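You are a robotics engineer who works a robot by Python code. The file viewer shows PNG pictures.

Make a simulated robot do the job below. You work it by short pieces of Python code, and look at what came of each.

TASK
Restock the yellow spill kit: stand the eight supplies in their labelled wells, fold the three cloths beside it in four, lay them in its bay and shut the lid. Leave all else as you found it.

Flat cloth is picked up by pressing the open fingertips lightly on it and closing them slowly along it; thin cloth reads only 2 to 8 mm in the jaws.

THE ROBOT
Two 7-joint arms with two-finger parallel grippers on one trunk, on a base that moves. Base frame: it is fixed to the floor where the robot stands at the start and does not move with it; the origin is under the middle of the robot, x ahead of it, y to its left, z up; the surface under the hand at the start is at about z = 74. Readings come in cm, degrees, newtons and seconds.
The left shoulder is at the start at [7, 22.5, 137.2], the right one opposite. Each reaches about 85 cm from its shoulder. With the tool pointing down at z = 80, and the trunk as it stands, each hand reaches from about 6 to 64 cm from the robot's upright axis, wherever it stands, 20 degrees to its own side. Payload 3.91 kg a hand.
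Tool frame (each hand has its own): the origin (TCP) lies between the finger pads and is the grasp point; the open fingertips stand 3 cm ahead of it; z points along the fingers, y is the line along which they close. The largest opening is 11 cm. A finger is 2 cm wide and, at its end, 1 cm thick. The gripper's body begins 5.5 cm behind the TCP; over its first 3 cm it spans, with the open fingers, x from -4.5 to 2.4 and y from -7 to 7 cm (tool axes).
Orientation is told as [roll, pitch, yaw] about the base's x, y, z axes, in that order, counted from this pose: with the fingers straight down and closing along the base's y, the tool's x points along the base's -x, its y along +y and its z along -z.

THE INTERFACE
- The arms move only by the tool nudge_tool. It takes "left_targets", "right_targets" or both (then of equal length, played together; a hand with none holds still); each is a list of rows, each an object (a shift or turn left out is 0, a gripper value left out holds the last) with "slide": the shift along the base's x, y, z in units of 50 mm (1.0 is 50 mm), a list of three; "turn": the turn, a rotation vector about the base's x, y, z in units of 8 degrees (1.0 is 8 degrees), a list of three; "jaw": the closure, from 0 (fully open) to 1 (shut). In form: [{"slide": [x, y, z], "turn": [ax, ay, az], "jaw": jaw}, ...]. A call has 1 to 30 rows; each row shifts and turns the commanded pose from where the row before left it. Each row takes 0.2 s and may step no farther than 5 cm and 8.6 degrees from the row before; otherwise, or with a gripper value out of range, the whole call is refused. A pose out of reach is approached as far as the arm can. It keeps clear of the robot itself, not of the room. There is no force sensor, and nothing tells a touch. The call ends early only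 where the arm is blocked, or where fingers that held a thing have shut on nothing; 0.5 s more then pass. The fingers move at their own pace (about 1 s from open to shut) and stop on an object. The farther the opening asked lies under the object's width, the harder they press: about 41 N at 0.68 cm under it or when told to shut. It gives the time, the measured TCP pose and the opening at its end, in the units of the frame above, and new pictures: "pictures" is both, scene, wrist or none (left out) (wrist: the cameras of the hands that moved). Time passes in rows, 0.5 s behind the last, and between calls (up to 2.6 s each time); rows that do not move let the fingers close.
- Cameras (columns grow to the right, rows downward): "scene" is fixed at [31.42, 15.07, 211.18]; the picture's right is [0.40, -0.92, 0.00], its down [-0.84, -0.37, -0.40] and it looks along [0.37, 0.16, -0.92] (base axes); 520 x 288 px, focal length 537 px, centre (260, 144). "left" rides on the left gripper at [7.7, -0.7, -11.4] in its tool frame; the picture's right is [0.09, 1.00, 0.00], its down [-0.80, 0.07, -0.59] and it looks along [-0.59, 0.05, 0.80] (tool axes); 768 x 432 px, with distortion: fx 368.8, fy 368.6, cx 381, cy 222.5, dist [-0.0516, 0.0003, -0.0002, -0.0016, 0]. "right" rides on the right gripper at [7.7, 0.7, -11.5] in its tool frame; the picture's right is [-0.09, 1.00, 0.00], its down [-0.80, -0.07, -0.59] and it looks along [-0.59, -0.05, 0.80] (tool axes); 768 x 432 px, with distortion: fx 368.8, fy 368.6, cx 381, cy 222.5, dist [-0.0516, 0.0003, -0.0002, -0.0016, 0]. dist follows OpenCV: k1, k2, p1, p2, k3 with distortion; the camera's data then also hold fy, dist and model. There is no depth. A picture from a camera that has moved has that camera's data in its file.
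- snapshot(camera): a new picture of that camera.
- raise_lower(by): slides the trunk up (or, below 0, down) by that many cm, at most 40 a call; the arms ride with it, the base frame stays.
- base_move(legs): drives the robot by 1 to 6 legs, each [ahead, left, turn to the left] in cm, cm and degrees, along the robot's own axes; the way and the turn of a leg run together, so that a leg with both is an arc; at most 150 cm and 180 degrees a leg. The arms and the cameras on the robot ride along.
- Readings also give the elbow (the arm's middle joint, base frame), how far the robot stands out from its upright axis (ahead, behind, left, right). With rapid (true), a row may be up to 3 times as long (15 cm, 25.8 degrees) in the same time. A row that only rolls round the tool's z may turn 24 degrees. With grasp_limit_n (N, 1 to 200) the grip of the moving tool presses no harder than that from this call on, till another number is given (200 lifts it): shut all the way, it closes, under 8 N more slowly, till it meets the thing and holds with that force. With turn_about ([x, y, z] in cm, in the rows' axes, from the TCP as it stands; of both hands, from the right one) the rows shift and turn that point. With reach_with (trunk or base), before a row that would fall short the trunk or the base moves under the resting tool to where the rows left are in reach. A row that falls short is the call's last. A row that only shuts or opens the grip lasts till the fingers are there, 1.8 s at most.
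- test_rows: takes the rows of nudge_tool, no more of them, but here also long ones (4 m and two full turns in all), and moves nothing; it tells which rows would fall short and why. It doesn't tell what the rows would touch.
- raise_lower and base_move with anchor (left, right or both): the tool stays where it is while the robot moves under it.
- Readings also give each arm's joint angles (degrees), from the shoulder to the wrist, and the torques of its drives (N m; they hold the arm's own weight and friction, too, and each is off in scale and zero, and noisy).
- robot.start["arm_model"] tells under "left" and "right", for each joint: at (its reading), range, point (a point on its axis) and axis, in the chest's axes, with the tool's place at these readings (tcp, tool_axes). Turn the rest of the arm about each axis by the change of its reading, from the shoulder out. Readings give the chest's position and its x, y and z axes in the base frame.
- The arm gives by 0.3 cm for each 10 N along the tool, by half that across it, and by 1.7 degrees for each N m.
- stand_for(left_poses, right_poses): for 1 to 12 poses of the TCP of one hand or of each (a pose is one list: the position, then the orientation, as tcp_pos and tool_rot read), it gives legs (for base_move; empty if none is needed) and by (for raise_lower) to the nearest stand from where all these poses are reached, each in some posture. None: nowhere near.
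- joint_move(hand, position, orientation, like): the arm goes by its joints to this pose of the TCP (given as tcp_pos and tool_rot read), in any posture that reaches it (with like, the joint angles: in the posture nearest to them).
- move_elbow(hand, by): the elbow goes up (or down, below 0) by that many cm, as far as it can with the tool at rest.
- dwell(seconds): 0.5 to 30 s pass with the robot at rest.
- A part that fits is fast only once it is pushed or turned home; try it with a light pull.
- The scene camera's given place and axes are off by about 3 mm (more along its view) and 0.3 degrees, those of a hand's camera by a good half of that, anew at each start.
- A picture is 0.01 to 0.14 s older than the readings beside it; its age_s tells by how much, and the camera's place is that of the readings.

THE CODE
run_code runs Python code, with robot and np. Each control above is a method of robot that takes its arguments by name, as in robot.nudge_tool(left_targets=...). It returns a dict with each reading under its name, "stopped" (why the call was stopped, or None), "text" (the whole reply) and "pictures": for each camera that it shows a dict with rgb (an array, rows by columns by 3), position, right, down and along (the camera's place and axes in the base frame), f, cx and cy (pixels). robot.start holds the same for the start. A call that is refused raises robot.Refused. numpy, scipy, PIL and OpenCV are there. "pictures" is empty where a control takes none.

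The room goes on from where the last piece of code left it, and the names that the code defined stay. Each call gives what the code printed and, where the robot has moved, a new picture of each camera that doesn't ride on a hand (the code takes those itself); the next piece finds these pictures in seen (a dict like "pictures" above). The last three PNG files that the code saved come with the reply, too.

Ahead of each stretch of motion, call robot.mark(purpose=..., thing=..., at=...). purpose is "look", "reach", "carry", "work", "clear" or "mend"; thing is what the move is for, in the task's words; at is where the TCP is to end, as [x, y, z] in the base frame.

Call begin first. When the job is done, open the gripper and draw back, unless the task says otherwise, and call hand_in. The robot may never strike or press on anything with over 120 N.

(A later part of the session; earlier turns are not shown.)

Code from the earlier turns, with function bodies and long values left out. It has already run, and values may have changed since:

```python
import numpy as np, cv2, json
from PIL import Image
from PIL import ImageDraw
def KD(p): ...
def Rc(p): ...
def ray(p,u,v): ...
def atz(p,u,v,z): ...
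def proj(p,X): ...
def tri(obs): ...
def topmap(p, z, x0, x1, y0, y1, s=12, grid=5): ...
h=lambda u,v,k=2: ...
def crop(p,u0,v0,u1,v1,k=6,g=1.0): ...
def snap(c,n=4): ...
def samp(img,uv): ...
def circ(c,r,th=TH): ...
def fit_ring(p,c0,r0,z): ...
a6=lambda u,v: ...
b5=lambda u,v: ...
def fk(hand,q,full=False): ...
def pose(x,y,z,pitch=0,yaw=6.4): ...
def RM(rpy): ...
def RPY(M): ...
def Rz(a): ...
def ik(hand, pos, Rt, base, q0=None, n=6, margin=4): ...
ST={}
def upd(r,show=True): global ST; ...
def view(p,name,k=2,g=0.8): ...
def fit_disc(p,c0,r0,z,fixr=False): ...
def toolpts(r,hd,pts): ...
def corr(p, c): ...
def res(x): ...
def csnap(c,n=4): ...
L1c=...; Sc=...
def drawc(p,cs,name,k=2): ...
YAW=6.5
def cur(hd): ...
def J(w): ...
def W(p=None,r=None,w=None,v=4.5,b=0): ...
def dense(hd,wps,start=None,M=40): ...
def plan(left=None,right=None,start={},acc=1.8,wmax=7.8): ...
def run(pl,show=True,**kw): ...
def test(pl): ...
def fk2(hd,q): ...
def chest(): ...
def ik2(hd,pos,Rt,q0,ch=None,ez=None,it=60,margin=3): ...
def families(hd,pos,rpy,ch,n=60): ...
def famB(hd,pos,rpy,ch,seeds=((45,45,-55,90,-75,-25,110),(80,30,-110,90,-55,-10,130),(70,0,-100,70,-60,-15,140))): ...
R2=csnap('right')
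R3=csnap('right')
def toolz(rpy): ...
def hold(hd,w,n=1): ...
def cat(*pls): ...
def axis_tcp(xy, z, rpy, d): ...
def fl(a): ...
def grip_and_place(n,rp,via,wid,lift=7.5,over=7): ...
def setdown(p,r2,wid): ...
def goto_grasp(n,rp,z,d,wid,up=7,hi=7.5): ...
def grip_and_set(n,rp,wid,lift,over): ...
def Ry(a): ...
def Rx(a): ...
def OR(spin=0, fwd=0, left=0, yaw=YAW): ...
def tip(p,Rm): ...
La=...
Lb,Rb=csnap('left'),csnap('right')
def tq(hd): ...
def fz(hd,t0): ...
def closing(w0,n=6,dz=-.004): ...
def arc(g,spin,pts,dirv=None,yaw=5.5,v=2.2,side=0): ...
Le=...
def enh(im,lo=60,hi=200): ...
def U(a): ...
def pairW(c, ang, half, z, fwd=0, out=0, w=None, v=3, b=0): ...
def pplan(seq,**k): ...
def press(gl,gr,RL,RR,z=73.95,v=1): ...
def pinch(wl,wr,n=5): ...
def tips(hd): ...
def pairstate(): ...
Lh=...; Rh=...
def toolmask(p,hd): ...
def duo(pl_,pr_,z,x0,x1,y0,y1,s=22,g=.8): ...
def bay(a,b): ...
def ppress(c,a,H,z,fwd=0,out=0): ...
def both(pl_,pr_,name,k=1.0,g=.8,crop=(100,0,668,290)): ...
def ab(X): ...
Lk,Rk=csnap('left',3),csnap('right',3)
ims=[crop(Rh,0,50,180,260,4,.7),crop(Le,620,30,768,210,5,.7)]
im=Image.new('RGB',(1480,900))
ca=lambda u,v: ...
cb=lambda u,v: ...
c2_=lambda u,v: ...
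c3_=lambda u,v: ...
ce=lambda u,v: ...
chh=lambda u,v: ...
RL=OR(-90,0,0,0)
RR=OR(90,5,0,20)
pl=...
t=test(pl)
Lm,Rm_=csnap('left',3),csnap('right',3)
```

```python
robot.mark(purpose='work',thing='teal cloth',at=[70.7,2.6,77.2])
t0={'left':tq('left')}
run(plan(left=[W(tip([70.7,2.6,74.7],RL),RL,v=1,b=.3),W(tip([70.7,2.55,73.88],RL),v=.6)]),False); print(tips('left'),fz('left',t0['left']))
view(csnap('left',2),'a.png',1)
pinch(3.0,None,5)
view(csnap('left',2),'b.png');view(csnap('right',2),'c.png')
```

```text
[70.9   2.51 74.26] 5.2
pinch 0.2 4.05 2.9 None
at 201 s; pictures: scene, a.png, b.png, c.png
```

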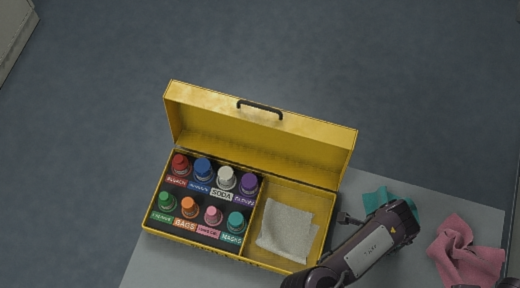

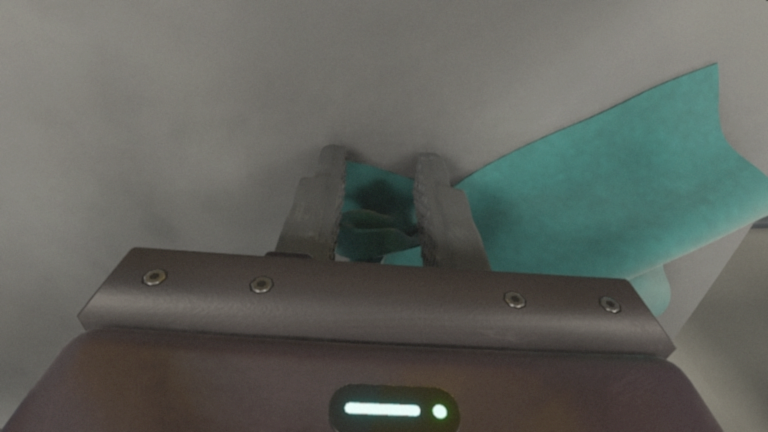

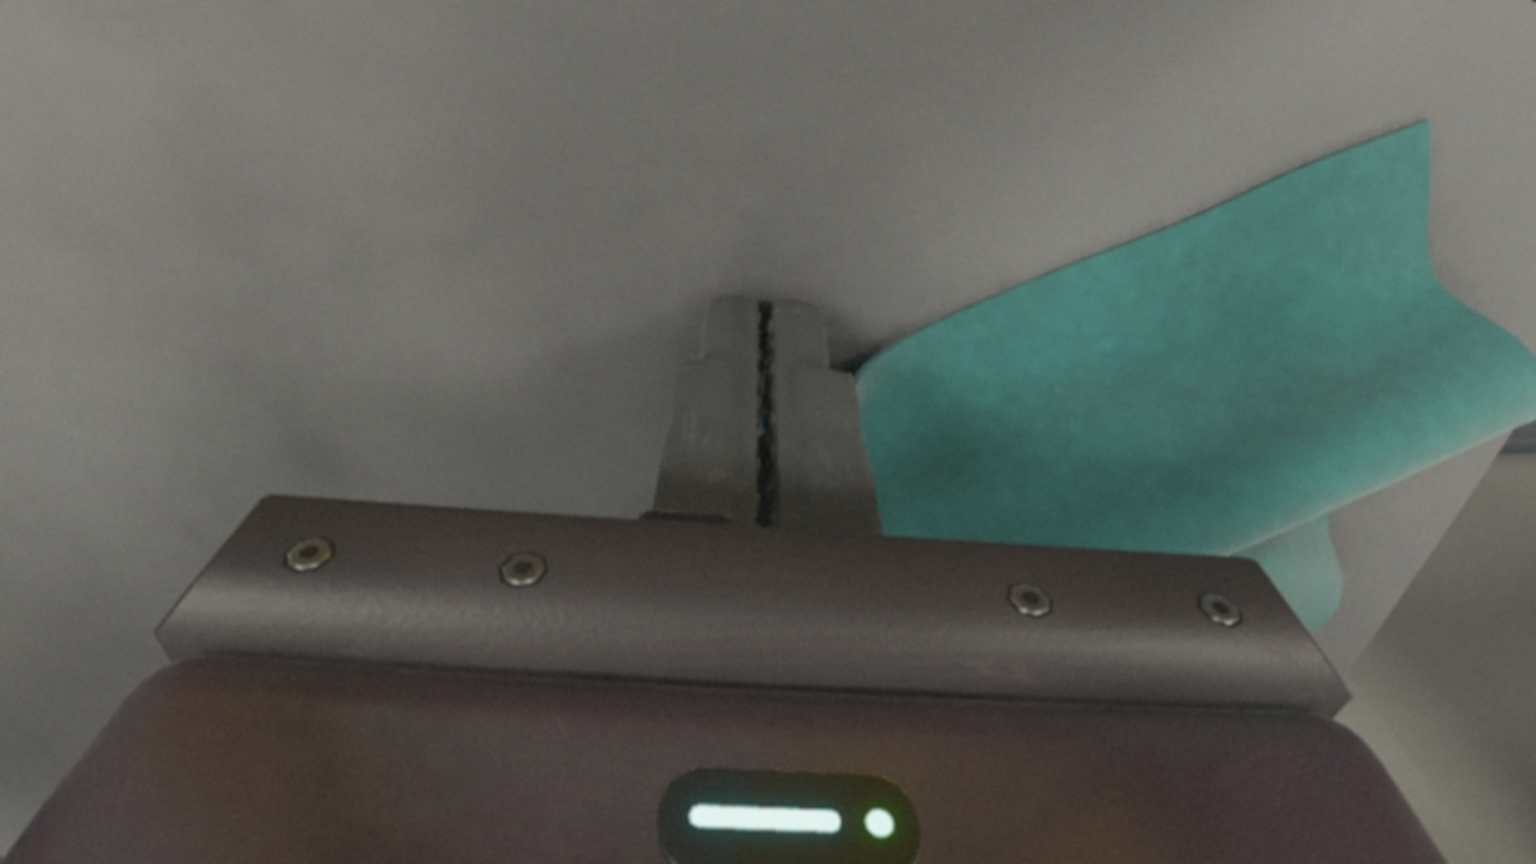

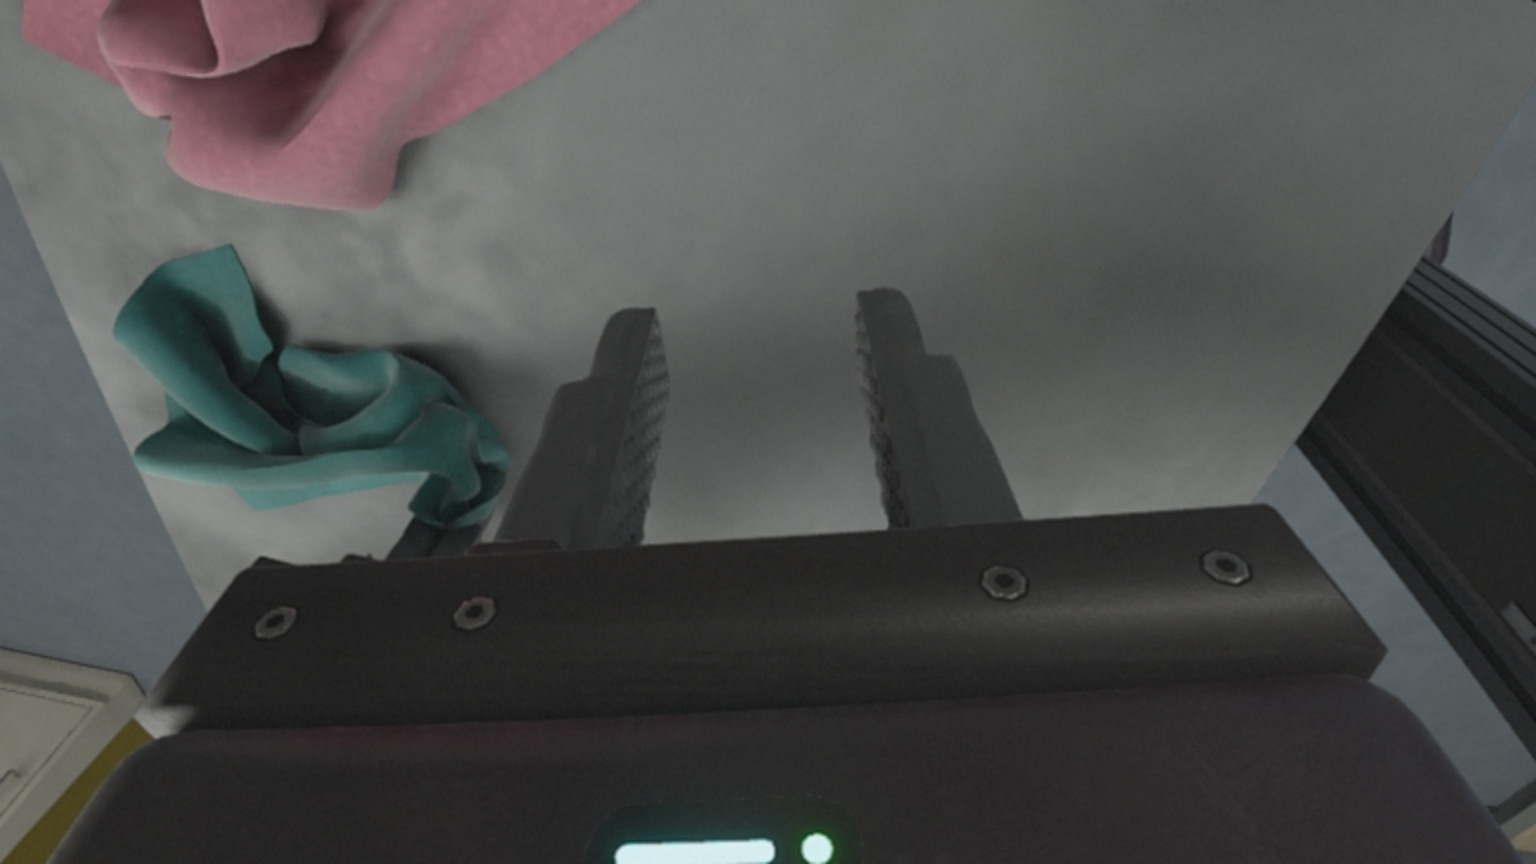

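```python
RL=OR(-90,8,0,YAW)
robot.mark(purpose='work',thing='teal cloth',at=[46,3,80])
pl=plan(left=[W(tip([68.5,3.2,77],RL),RL,v=2,b=1.5),W(tip([55,3,78],RL),v=2.5)]); t=test(pl); assert 'every row' in t
run(pl); Sx=csnap('scene',6)
view(csnap('left',2),'b.png');view(csnap('right',2),'c.png'); topmap(Sx,74.3,52,94,-32,14,s=20).save('a.png')
```

```text
9 rows: every row is in reach
t 203.4 stopped None
  left [54.19, 2.92, 80.58] [7.6, 0.4, -83.4] open 0.17 q [74.5, 19.4, -110.8, 95.3, -63.5, -24.5, 74.6] elb [45.3, 28.2, 118.7]
  right [59.7, -18.01, 90.57] [-4.8, -0.2, 109.8] open 4.05 q [88.5, 44.0, -107.7, 108.8, -69.1, -10.8, 49.8] elb [48.3, -44.5, 125.9]
at 203 s; pictures: scene, b.png, c.png, a.png
```

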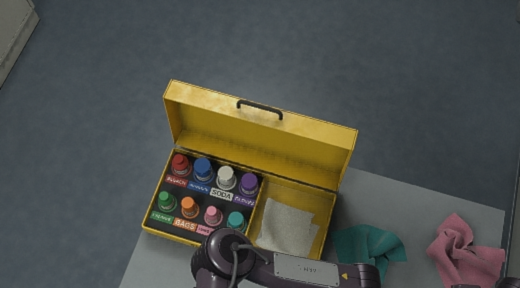

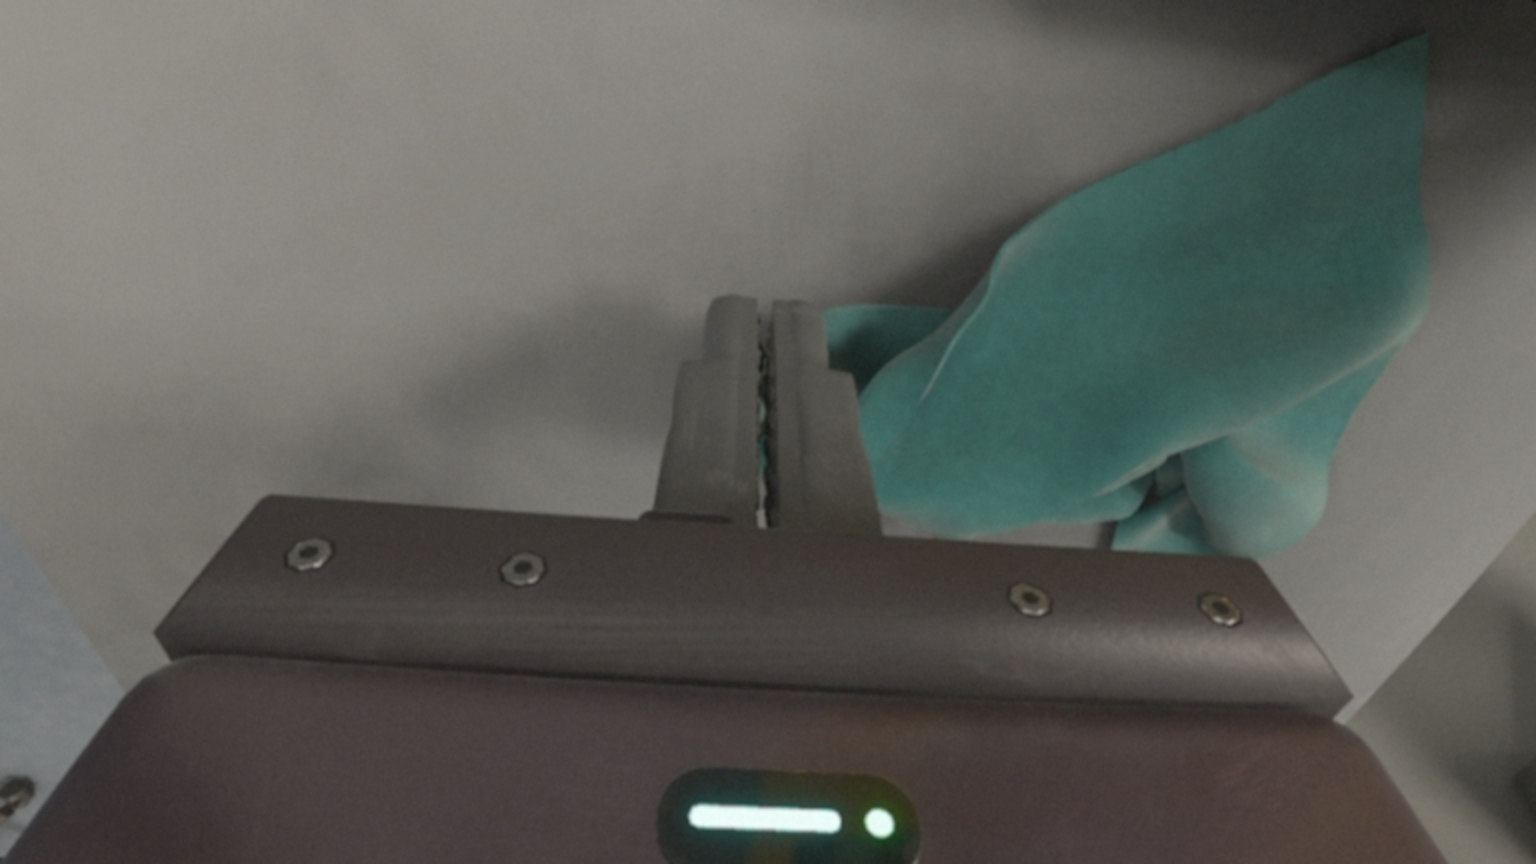

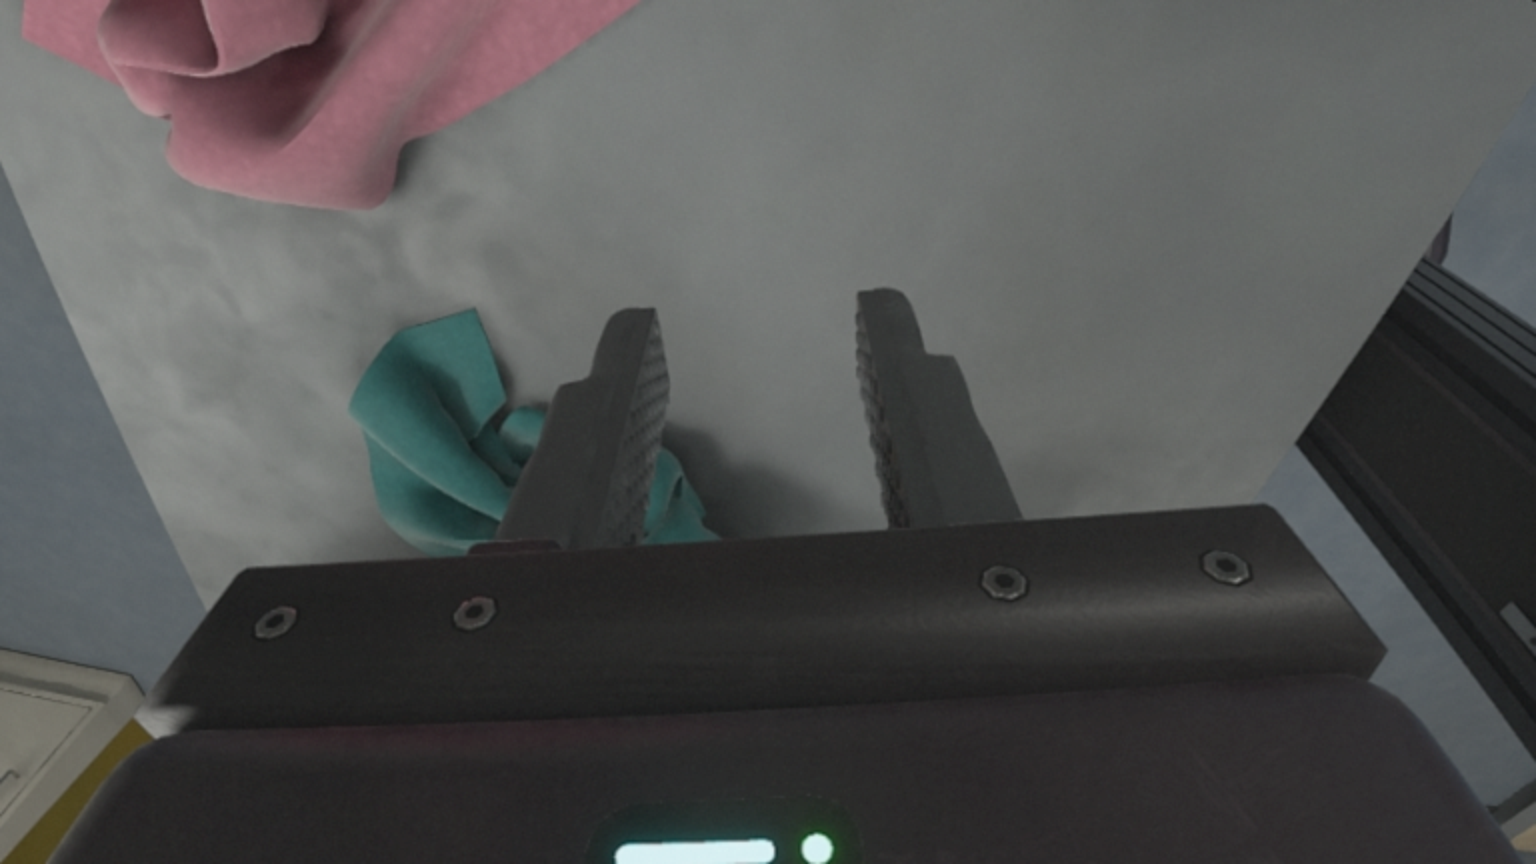

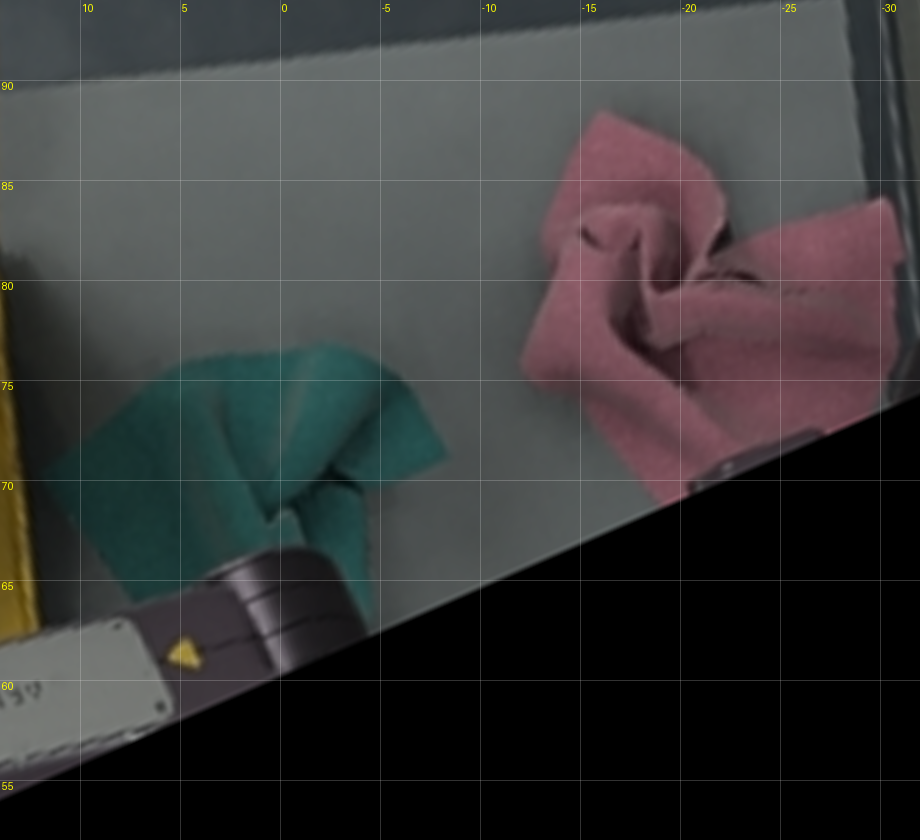

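```python
pl=plan(left=[W(tip([48,-2.5,76.5],RL),RL,v=2.5)]); t=test(pl); assert 'every row' in t
run(pl,False); run({'left_targets':[{'jaw':J(4)}]},False)
robot.mark(purpose='reach',thing='teal cloth',at=[62,5,80])
RL2=OR(-90,0,0,YAW+25);RR2=OR(90,0,0,YAW-25)
pl=plan(left=[W(tip([47,-1.5,82],RL),RL,v=2.5,b=3),W(tip([58,6,86],RL2),RL2)],right=[W(cur('right')[0],v=2.5),W(tip([59,-15,86],RR2),RR2)]); t=test(pl); assert 'every row' in t
run(pl); Ln,Rn=csnap('left',3),csnap('right',3); view(Ln,'b.png');view(Rn,'c.png'); duo(Ln,Rn,74.2,42,76,-20,14).save('a.png')
```

```text
5 rows: every row is in reach
9 rows: every row is in reach
t 207.9 stopped None
  left [57.98, 6.12, 88.95] [-0.2, 0.0, -58.5] open 3.98 q [85.2, 24.1, -105.5, 94.8, -72.9, -5.8, 95.8] elb [45.4, 30.5, 124.19]
  right [59.0, -14.97, 89.06] [0.0, 0.1, 71.8] open 4.05 q [84.1, 36.3, -104.2, 102.5, -73.7, -8.7, 89.9] elb [50.2, -41.0, 123.9]
at 208 s; pictures: scene, b.png, c.png, a.png
```

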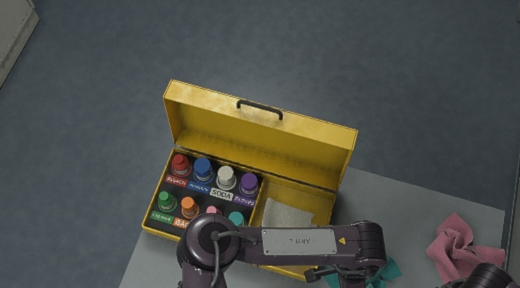

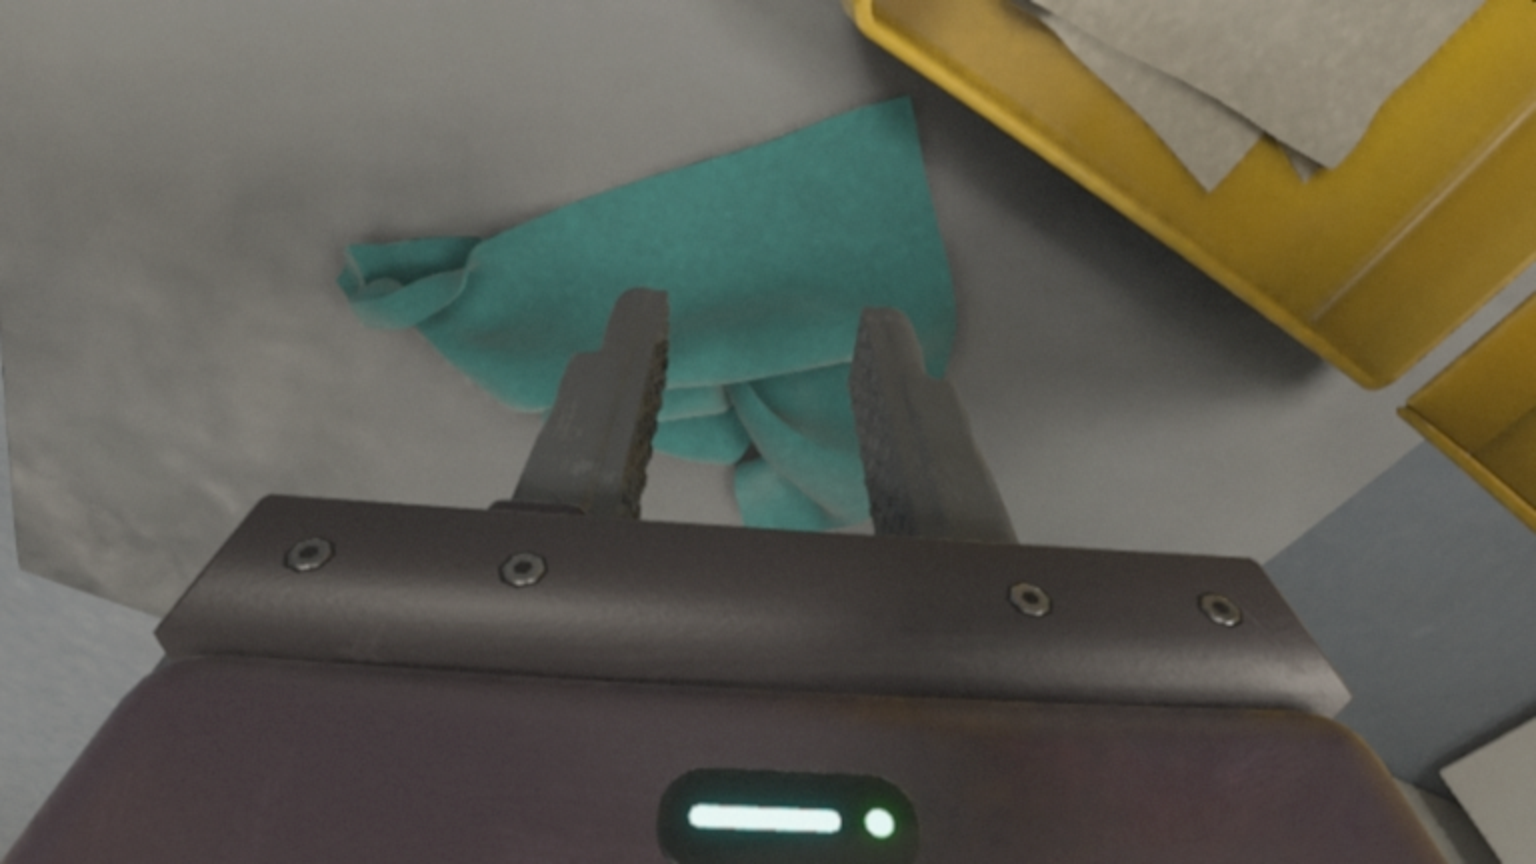

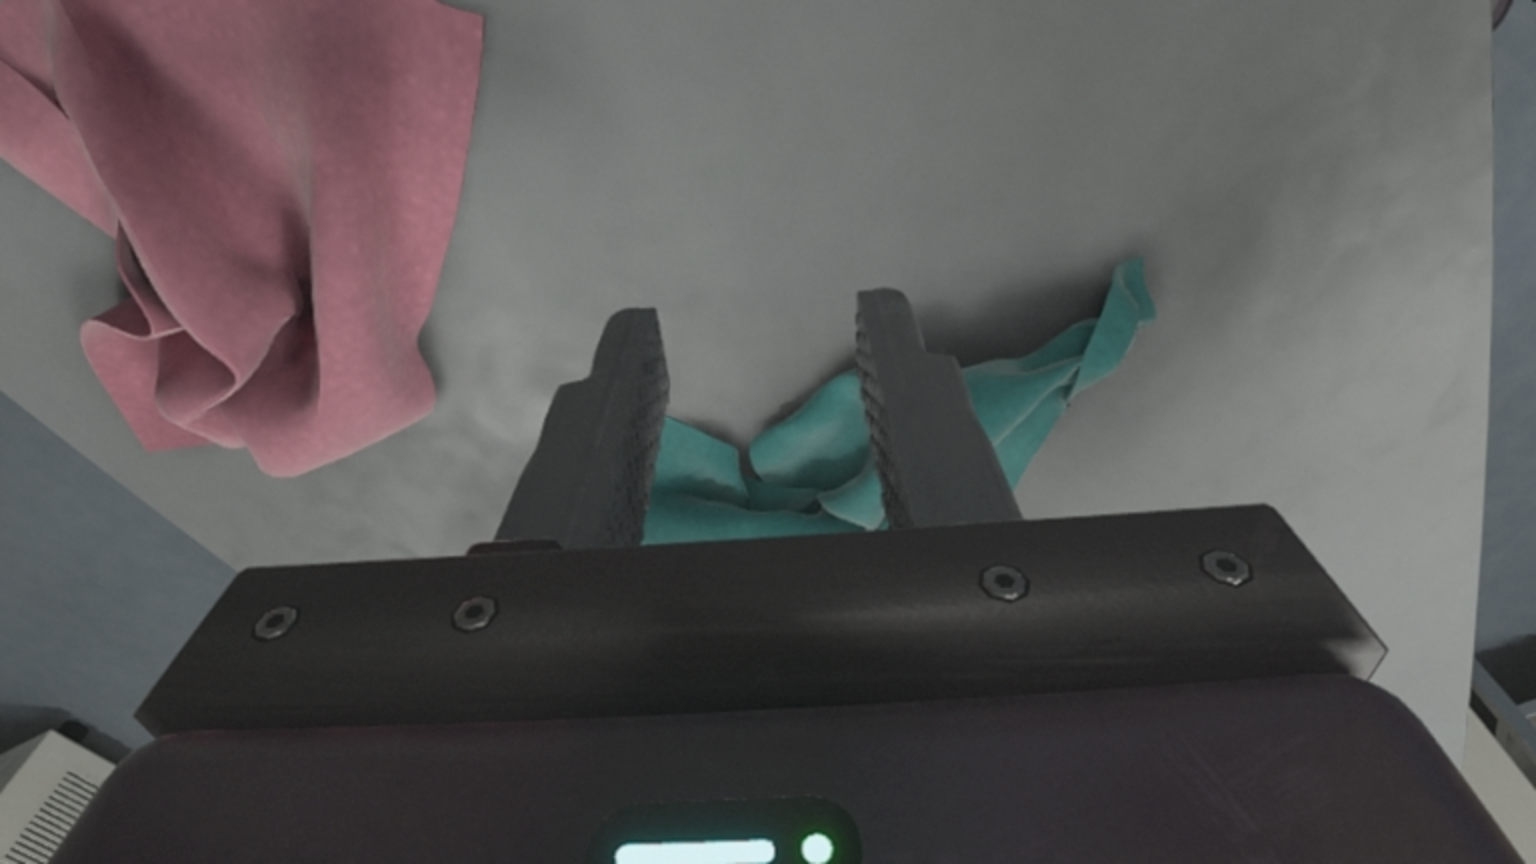

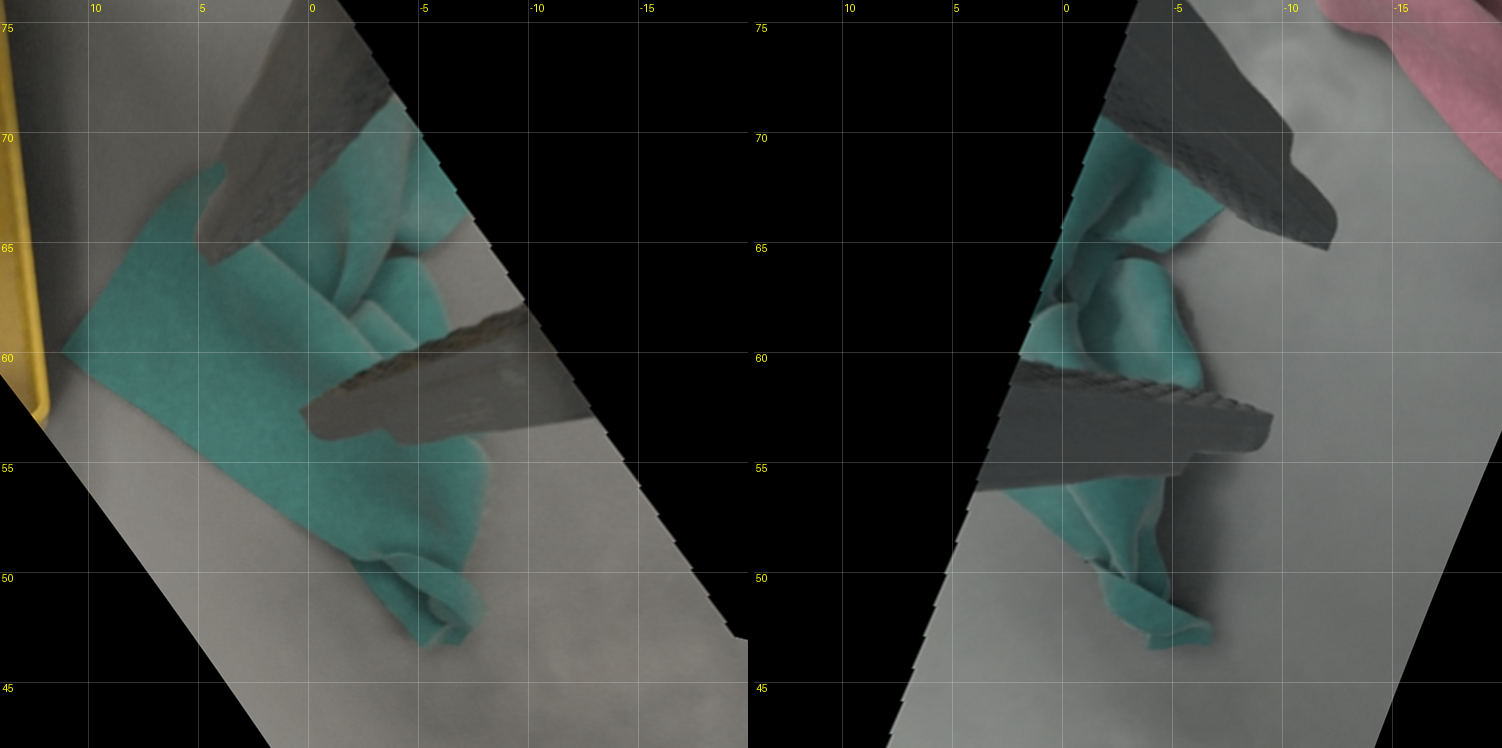

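```python
Sx=csnap('scene',6); topmap(Sx,74.2,58,78,-16,14,s=30).save('a.png')
gl=np.array([59.9,7.3]); gr=np.array([66.5,-5.5]); RL=OR(-90,0,0,55); RR=OR(90,0,0,-45)
pl=plan(left=[W(tip([*gl,80],RL),RL,3.8)],right=[W(tip([*(gr+[-1,-2]),81.5],RR),RR,3.2)]); t=test(pl)
test(plan(left=[W(tip([*gl,80],RL),RL,3.8),W(tip([*gl,74],RL))],right=[W(tip([*(gr+[-1,-2]),81.5],RR),RR,3.2),W(tip([*gr,74],RR))]))
```

```text
6 rows: every row is in reach
8 rows: every row is in reach
at 208 s; pictures: scene, a.png
```

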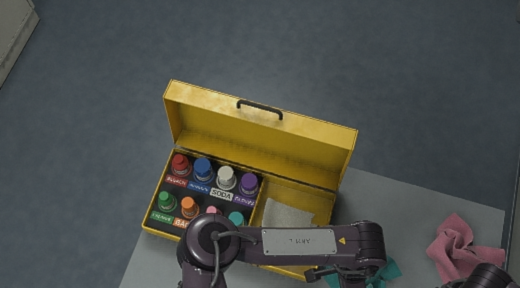

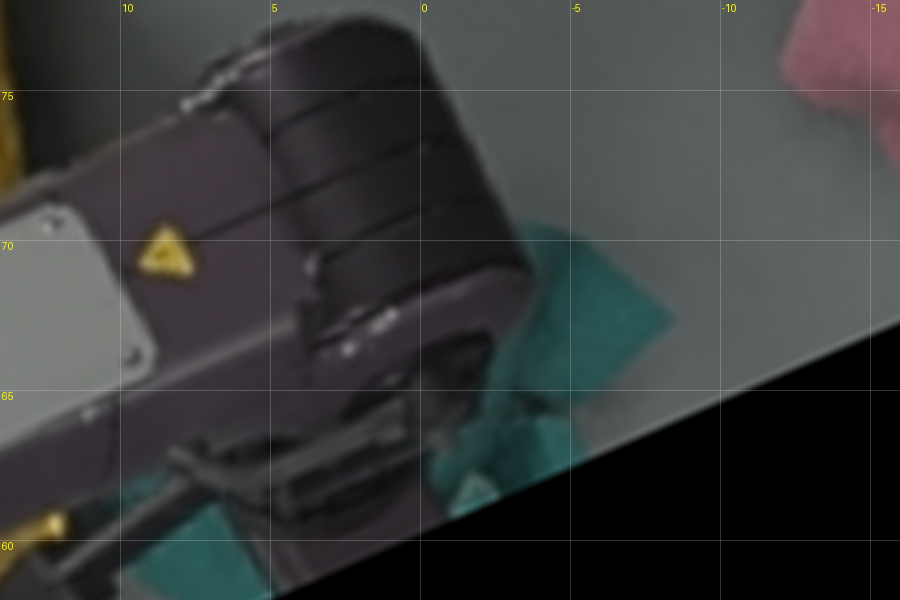

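```python
gr=np.array([66.75,-5.5]); RR=OR(90,0,0,-45)
pl=plan(left=[W(tip([*gl,81],RL),RL,3.8,b=1.5),W(tip([*gl,76.5],RL),v=2)],right=[W(tip([*(gr+[0,-.7]),81],RR),RR,3.0,b=1.5),W(tip([*gr,77],RR),v=2)]); t=test(pl); assert 'every row' in t
run(pl); Lo,Ro=csnap('left',3),csnap('right',3)
def marks(p,hd,g,Rm,w,name,z=74.2,k=2):
    a=(255*(p['rgb']/255.)**.75).astype(np.uint8); im=Image.fromarray(a).resize((a.shape[1]*k,a.shape[0]*k),Image.BICUBIC); d=ImageDraw.Draw(im)
    for s in(1,-1):
        q=np.array([*g,z])+np.array([[1,s*w/2,0],[1,s*(w/2+1),0],[-1,s*(w/2+1),0],[-1,s*w/2,0],[1,s*w/2,0]])@Rm.T
        d.line([tuple(x) for x in (proj(p,q)+.5)*k-.5],fill=(255,255,0))
    im.crop((200,0,1336,600)).save(name)
marks(Lo,'left',gl,RL,3.8,'a.png');marks(Ro,'right',gr,RR,3.0,'b.png')
```

```text
8 rows: every row is in reach
t 210.5 stopped None
  left [59.95, 7.34, 79.51] [0.1, 0.2, -35.4] open 3.67 q [74.3, 20.0, -108.0, 78.8, -64.3, -10.4, 107.3] elb [45.1, 28.5, 118.7]
  right [66.73, -5.55, 79.99] [-0.3, 0.2, 44.9] open 3.03 q [72.7, 9.7, -103.4, 59.8, -67.6, -7.2, 102.1] elb [52.1, -27.7, 117.8]
at 211 s; pictures: scene, a.png, b.png
```

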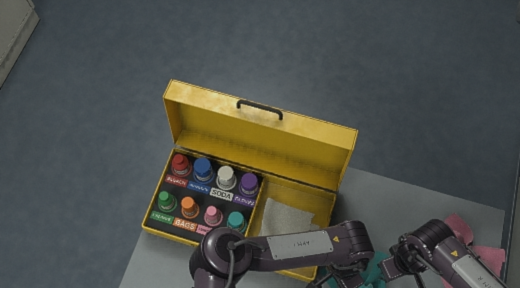

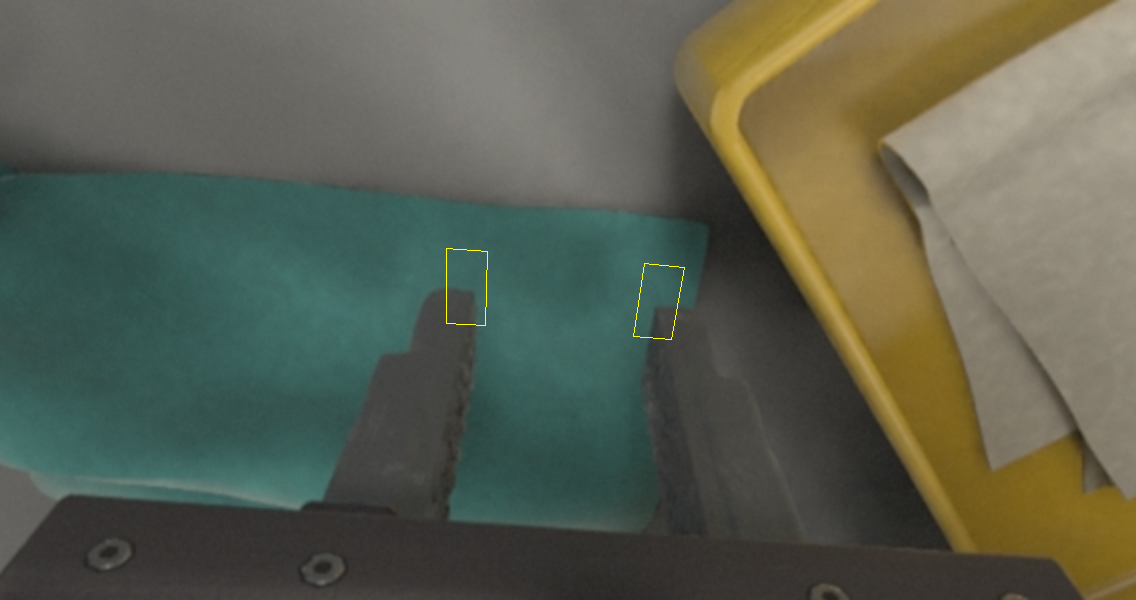

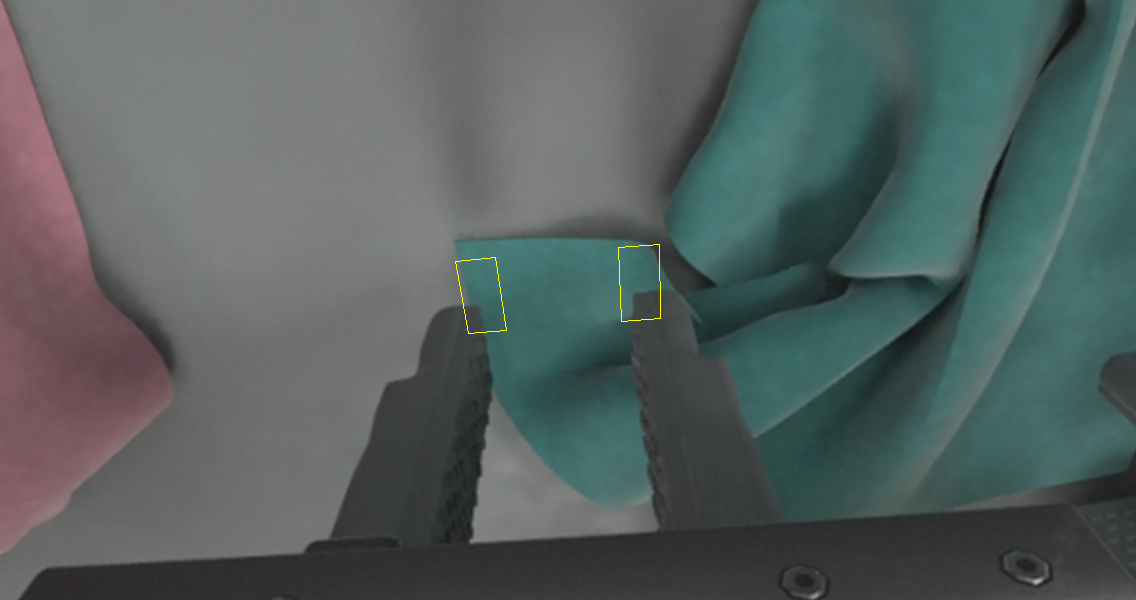

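```python
gr=gr+U(45)*.1+U(135)*.1; gl=gl+U(145)*.4; RR=OR(90,0,0,-41)
robot.mark(purpose='work',thing='teal cloth',at=fl([*gl,77.2]))
press(gl,gr,RL,RR,73.9); pinch(3.7,3.0)
both(csnap('left',2),csnap('right',2),'a.png')
```

```text
press [(77.18, 6.4), (77.29, 9.1)] None
pinch 0.61 0.0 7.7 None
at 220 s; pictures: scene, a.png
```

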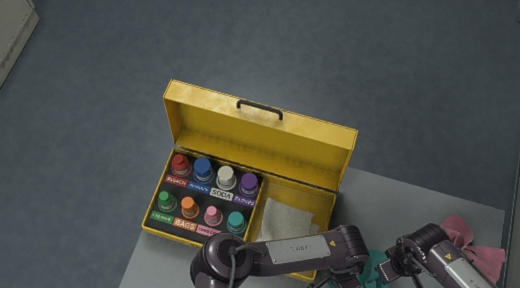

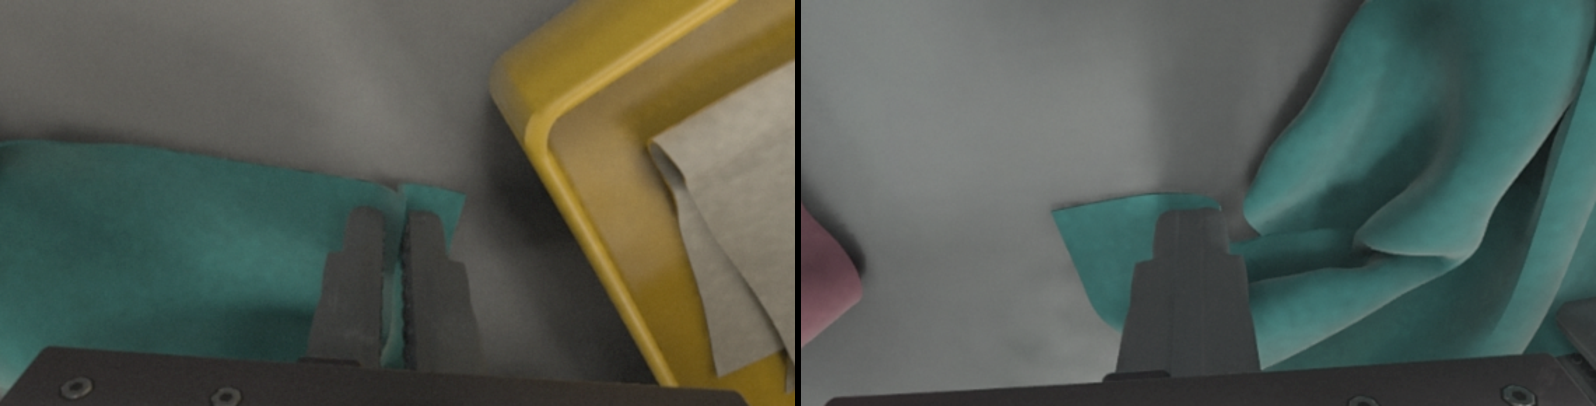

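```python
Rp=csnap('right',3); Bc=atz(Rp,100+252/1.4,210/1.4,74.2)[:2]; print(Bc,atz(Rp,100+(1220-801)/1.4,205/1.4,74.4),atz(Rp,100+(1098-801)/1.4,312/1.4,74.3))
robot.mark(purpose='mend',thing='teal cloth',at=fl([*Bc,77.2]))
gr=Bc+U(137)*2.1+U(47)*1.7
p0=cur('right')[0]
run(cat(plan(right=[W(p0+[0,0,1.5],RR,v=1.5)]),plan(right=[W(tip([*gr,76.3],RR),RR,2.6,v=.5)],start={'right':(p0+[0,0,1.5],RR)})))
Rp=csnap('right',4); marks(Rp,'right',gr,RR,2.6,'a.png'); crop(Rp,280,80,480,200,7,.7).save('b.png')
```

```text
[69.01 -8.85] [65.3  -5.38 74.4 ] [71.07 -5.48 74.3 ]
t 221.6 stopped None
  left [59.56, 7.44, 77.18] [0.0, -0.3, -34.7] open 0.61 q [71.5, 19.6, -108.7, 76.2, -61.3, -11.5, 105.8] elb [44.81, 28.2, 117.4]
  right [68.62, -6.37, 78.91] [-0.3, 0.0, 48.4] open 2.58 q [72.7, 7.6, -106.1, 53.1, -65.0, -3.6, 95.1] elb [52.0, -26.6, 117.7]
at 222 s; pictures: scene, a.png, b.png
```

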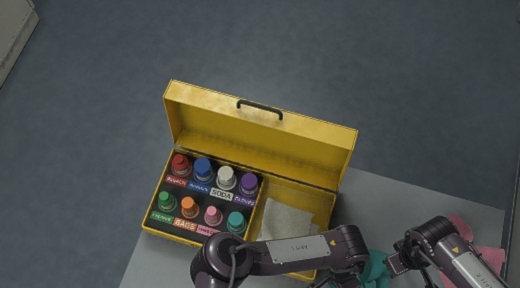

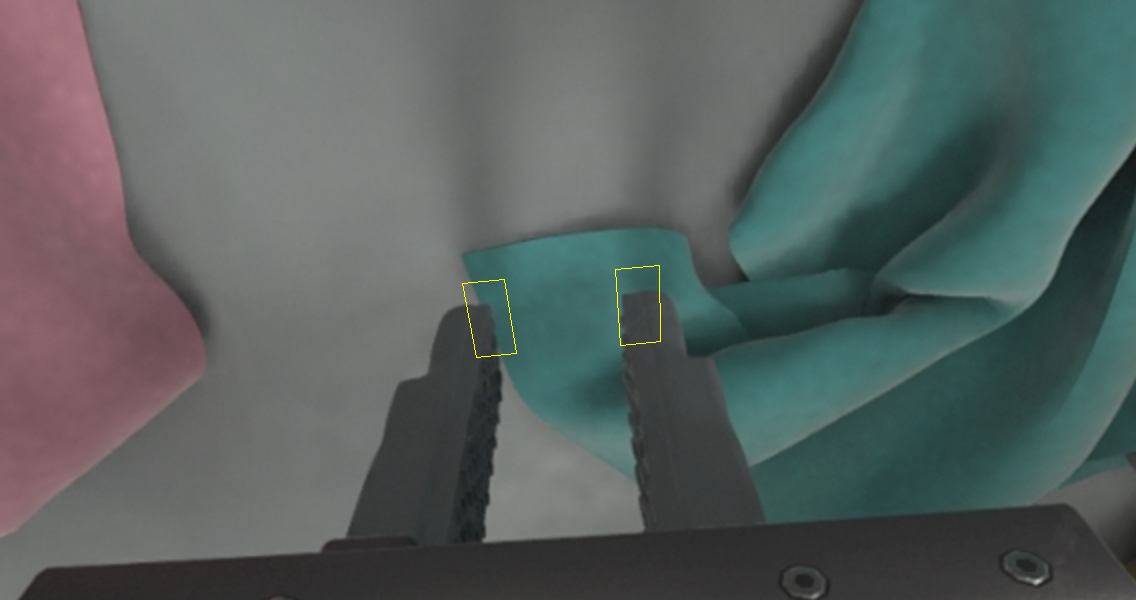

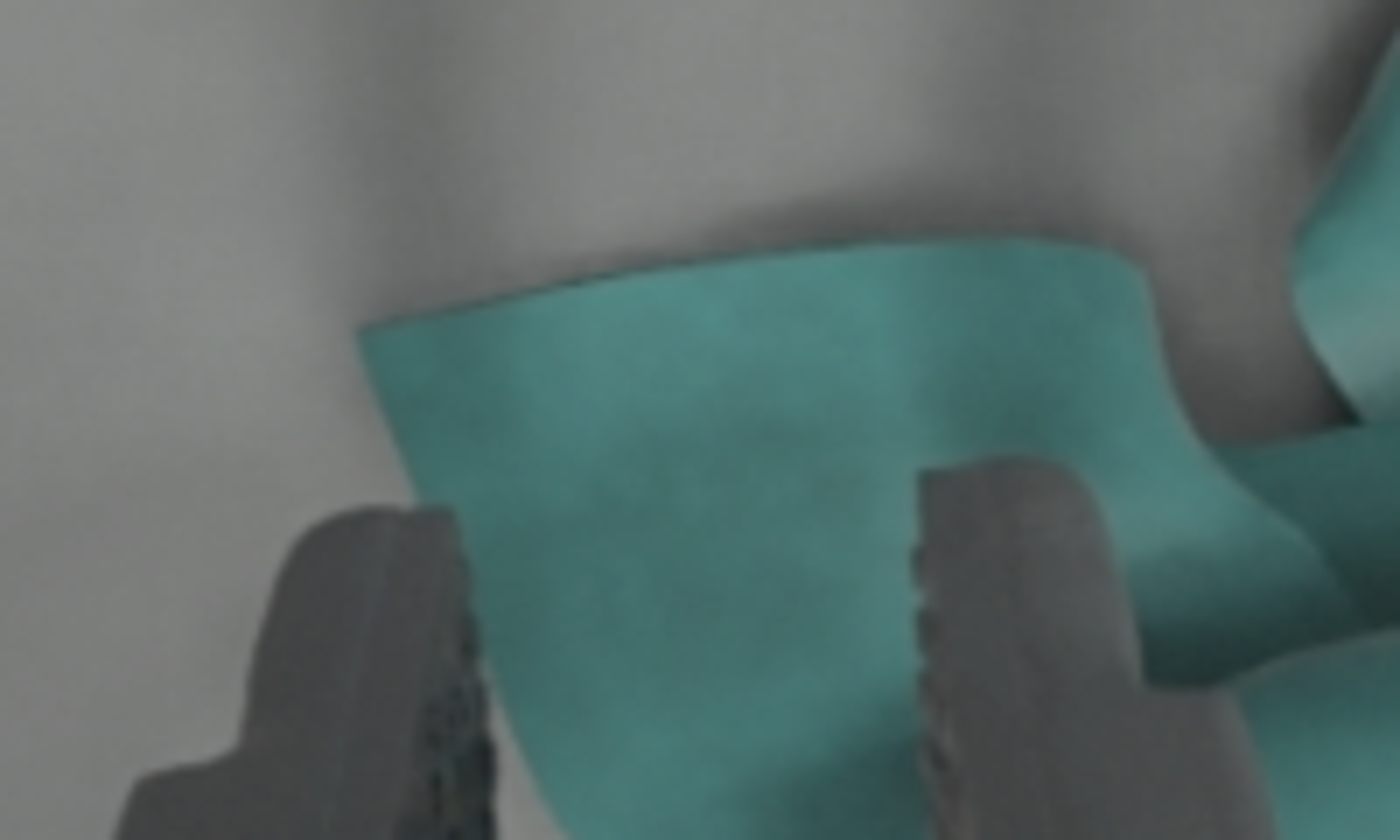

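```python
Bc=atz(Rp,*h(663,255),74.2)[:2]; e1=atz(Rp,*h(728,408),74.3)[:2]; d=e1-Bc; aB=np.degrees(np.arctan2(d[1],d[0])); print(Bc,e1,aB,np.linalg.norm(d))
gr=Bc+U(aB)*2.55+U(aB+90)*1.25; RR=OR(90,0,0,aB)
pl=plan(right=[W(tip([*(gr+U(aB-90)*.3),78],OR(90,0,0,aB-45)),OR(90,0,0,aB-45),2.8,b=1),W(tip([*gr,76.5],RR),RR)],wmax=8.3); t=test(pl); assert 'every row' in t
run(pl,False); Rp=csnap('right',3); marks(Rp,'right',gr,RR,2.8,'a.png')
```

```text
[69.16 -8.86] [71.22 -5.02] 61.86169848901317 4.355041049190316
15 rows: every row is in reach
at 225 s; pictures: scene, a.png
```

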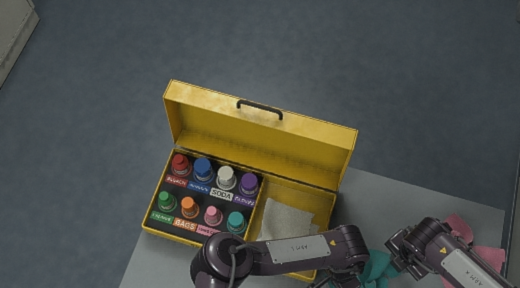

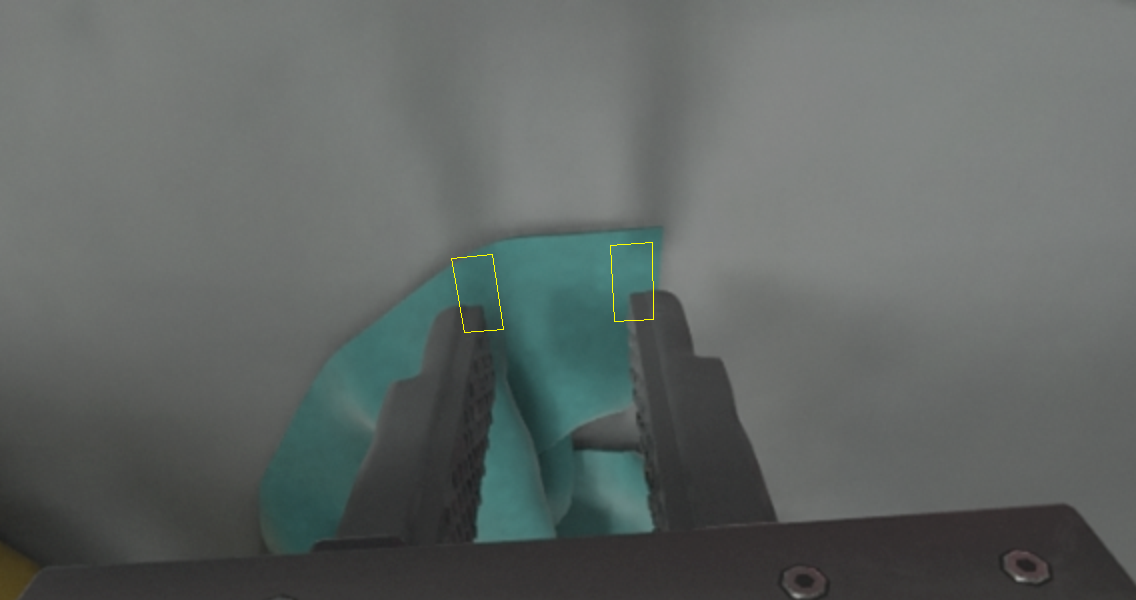

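```python
gr=gr-U(aB+90)*.3-U(aB)*.1
press(None,gr,None,RR,73.9); pinch(None,2.8)
both(csnap('left',2),csnap('right',2),'a.png')
```

```text
press [(77.17, -0.4), (77.16, 6.7)] None
pinch 0.2 0.2 3.0 None
at 229 s; pictures: scene, a.png
```

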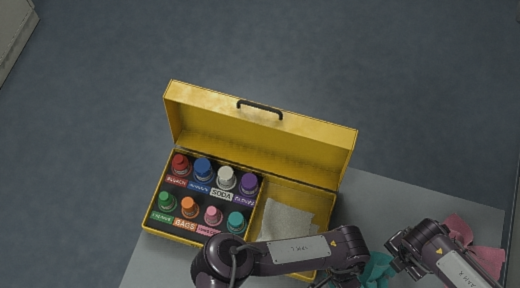

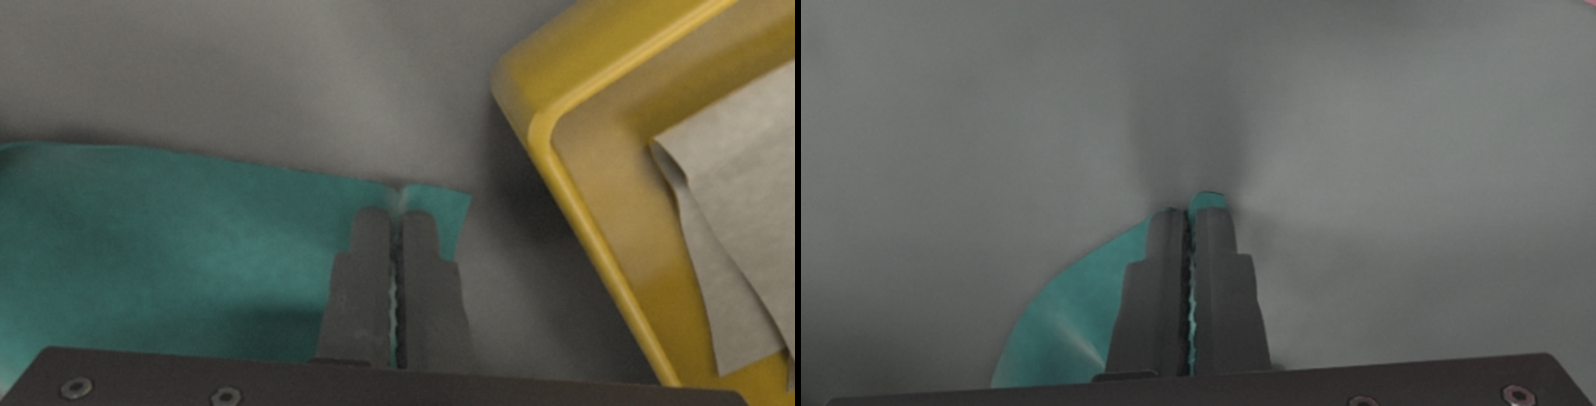

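```python
def pw(c,ang,half,z,fl_=0,spinR=0,spinL=0,w=None,v=3,b=0):
    n=U(ang+90); RL=OR(-90+spinL,fl_,0,ang); RR=OR(90+spinR,fl_,0,ang)
    return [W(tip([*(np.array(c)+n*half),z],RL),RL,w,v=v,b=b),W(tip([*(np.array(c)-n*half),z],RR),RR,w,v=v,b=b)]
c0,a0,hf=pairstate(); print(c0,a0,hf)
robot.mark(purpose='work',thing='teal cloth',at=[48,-3,102])
seq=[pw(c0+[-2,-1],a0-8,8.6,83,0,aB-a0+8,55-a0,b=3),pw([56,-3],15,9.2,94,0,55,5,b=4),pw([48,-3],YAW,9.3,99,0,65)]
pl=pplan(seq); t=test(pl)
if 'every row' in t:
    run(pl); view(csnap('left',2),'a.png');view(csnap('right',2),'b.png')
```

```text
[64.58  0.6 ] 36.604541630639446 8.45095088855208
13 rows: every row is in reach
t 233.0 stopped None
  left [47.02, 6.33, 101.67] [-0.1, 0.0, -83.7] open 0.2 q [112.5, 30.6, -110.0, 129.0, -71.7, 9.7, 96.8] elb [42.0, 33.4, 136.7]
  right [48.89, -12.32, 101.62] [0.1, 0.0, 161.5] open 0.2 q [112.9, 33.1, -110.8, 130.5, -71.8, 9.3, 30.1] elb [49.3, -39.7, 136.7]
at 234 s; pictures: scene, a.png, b.png
```

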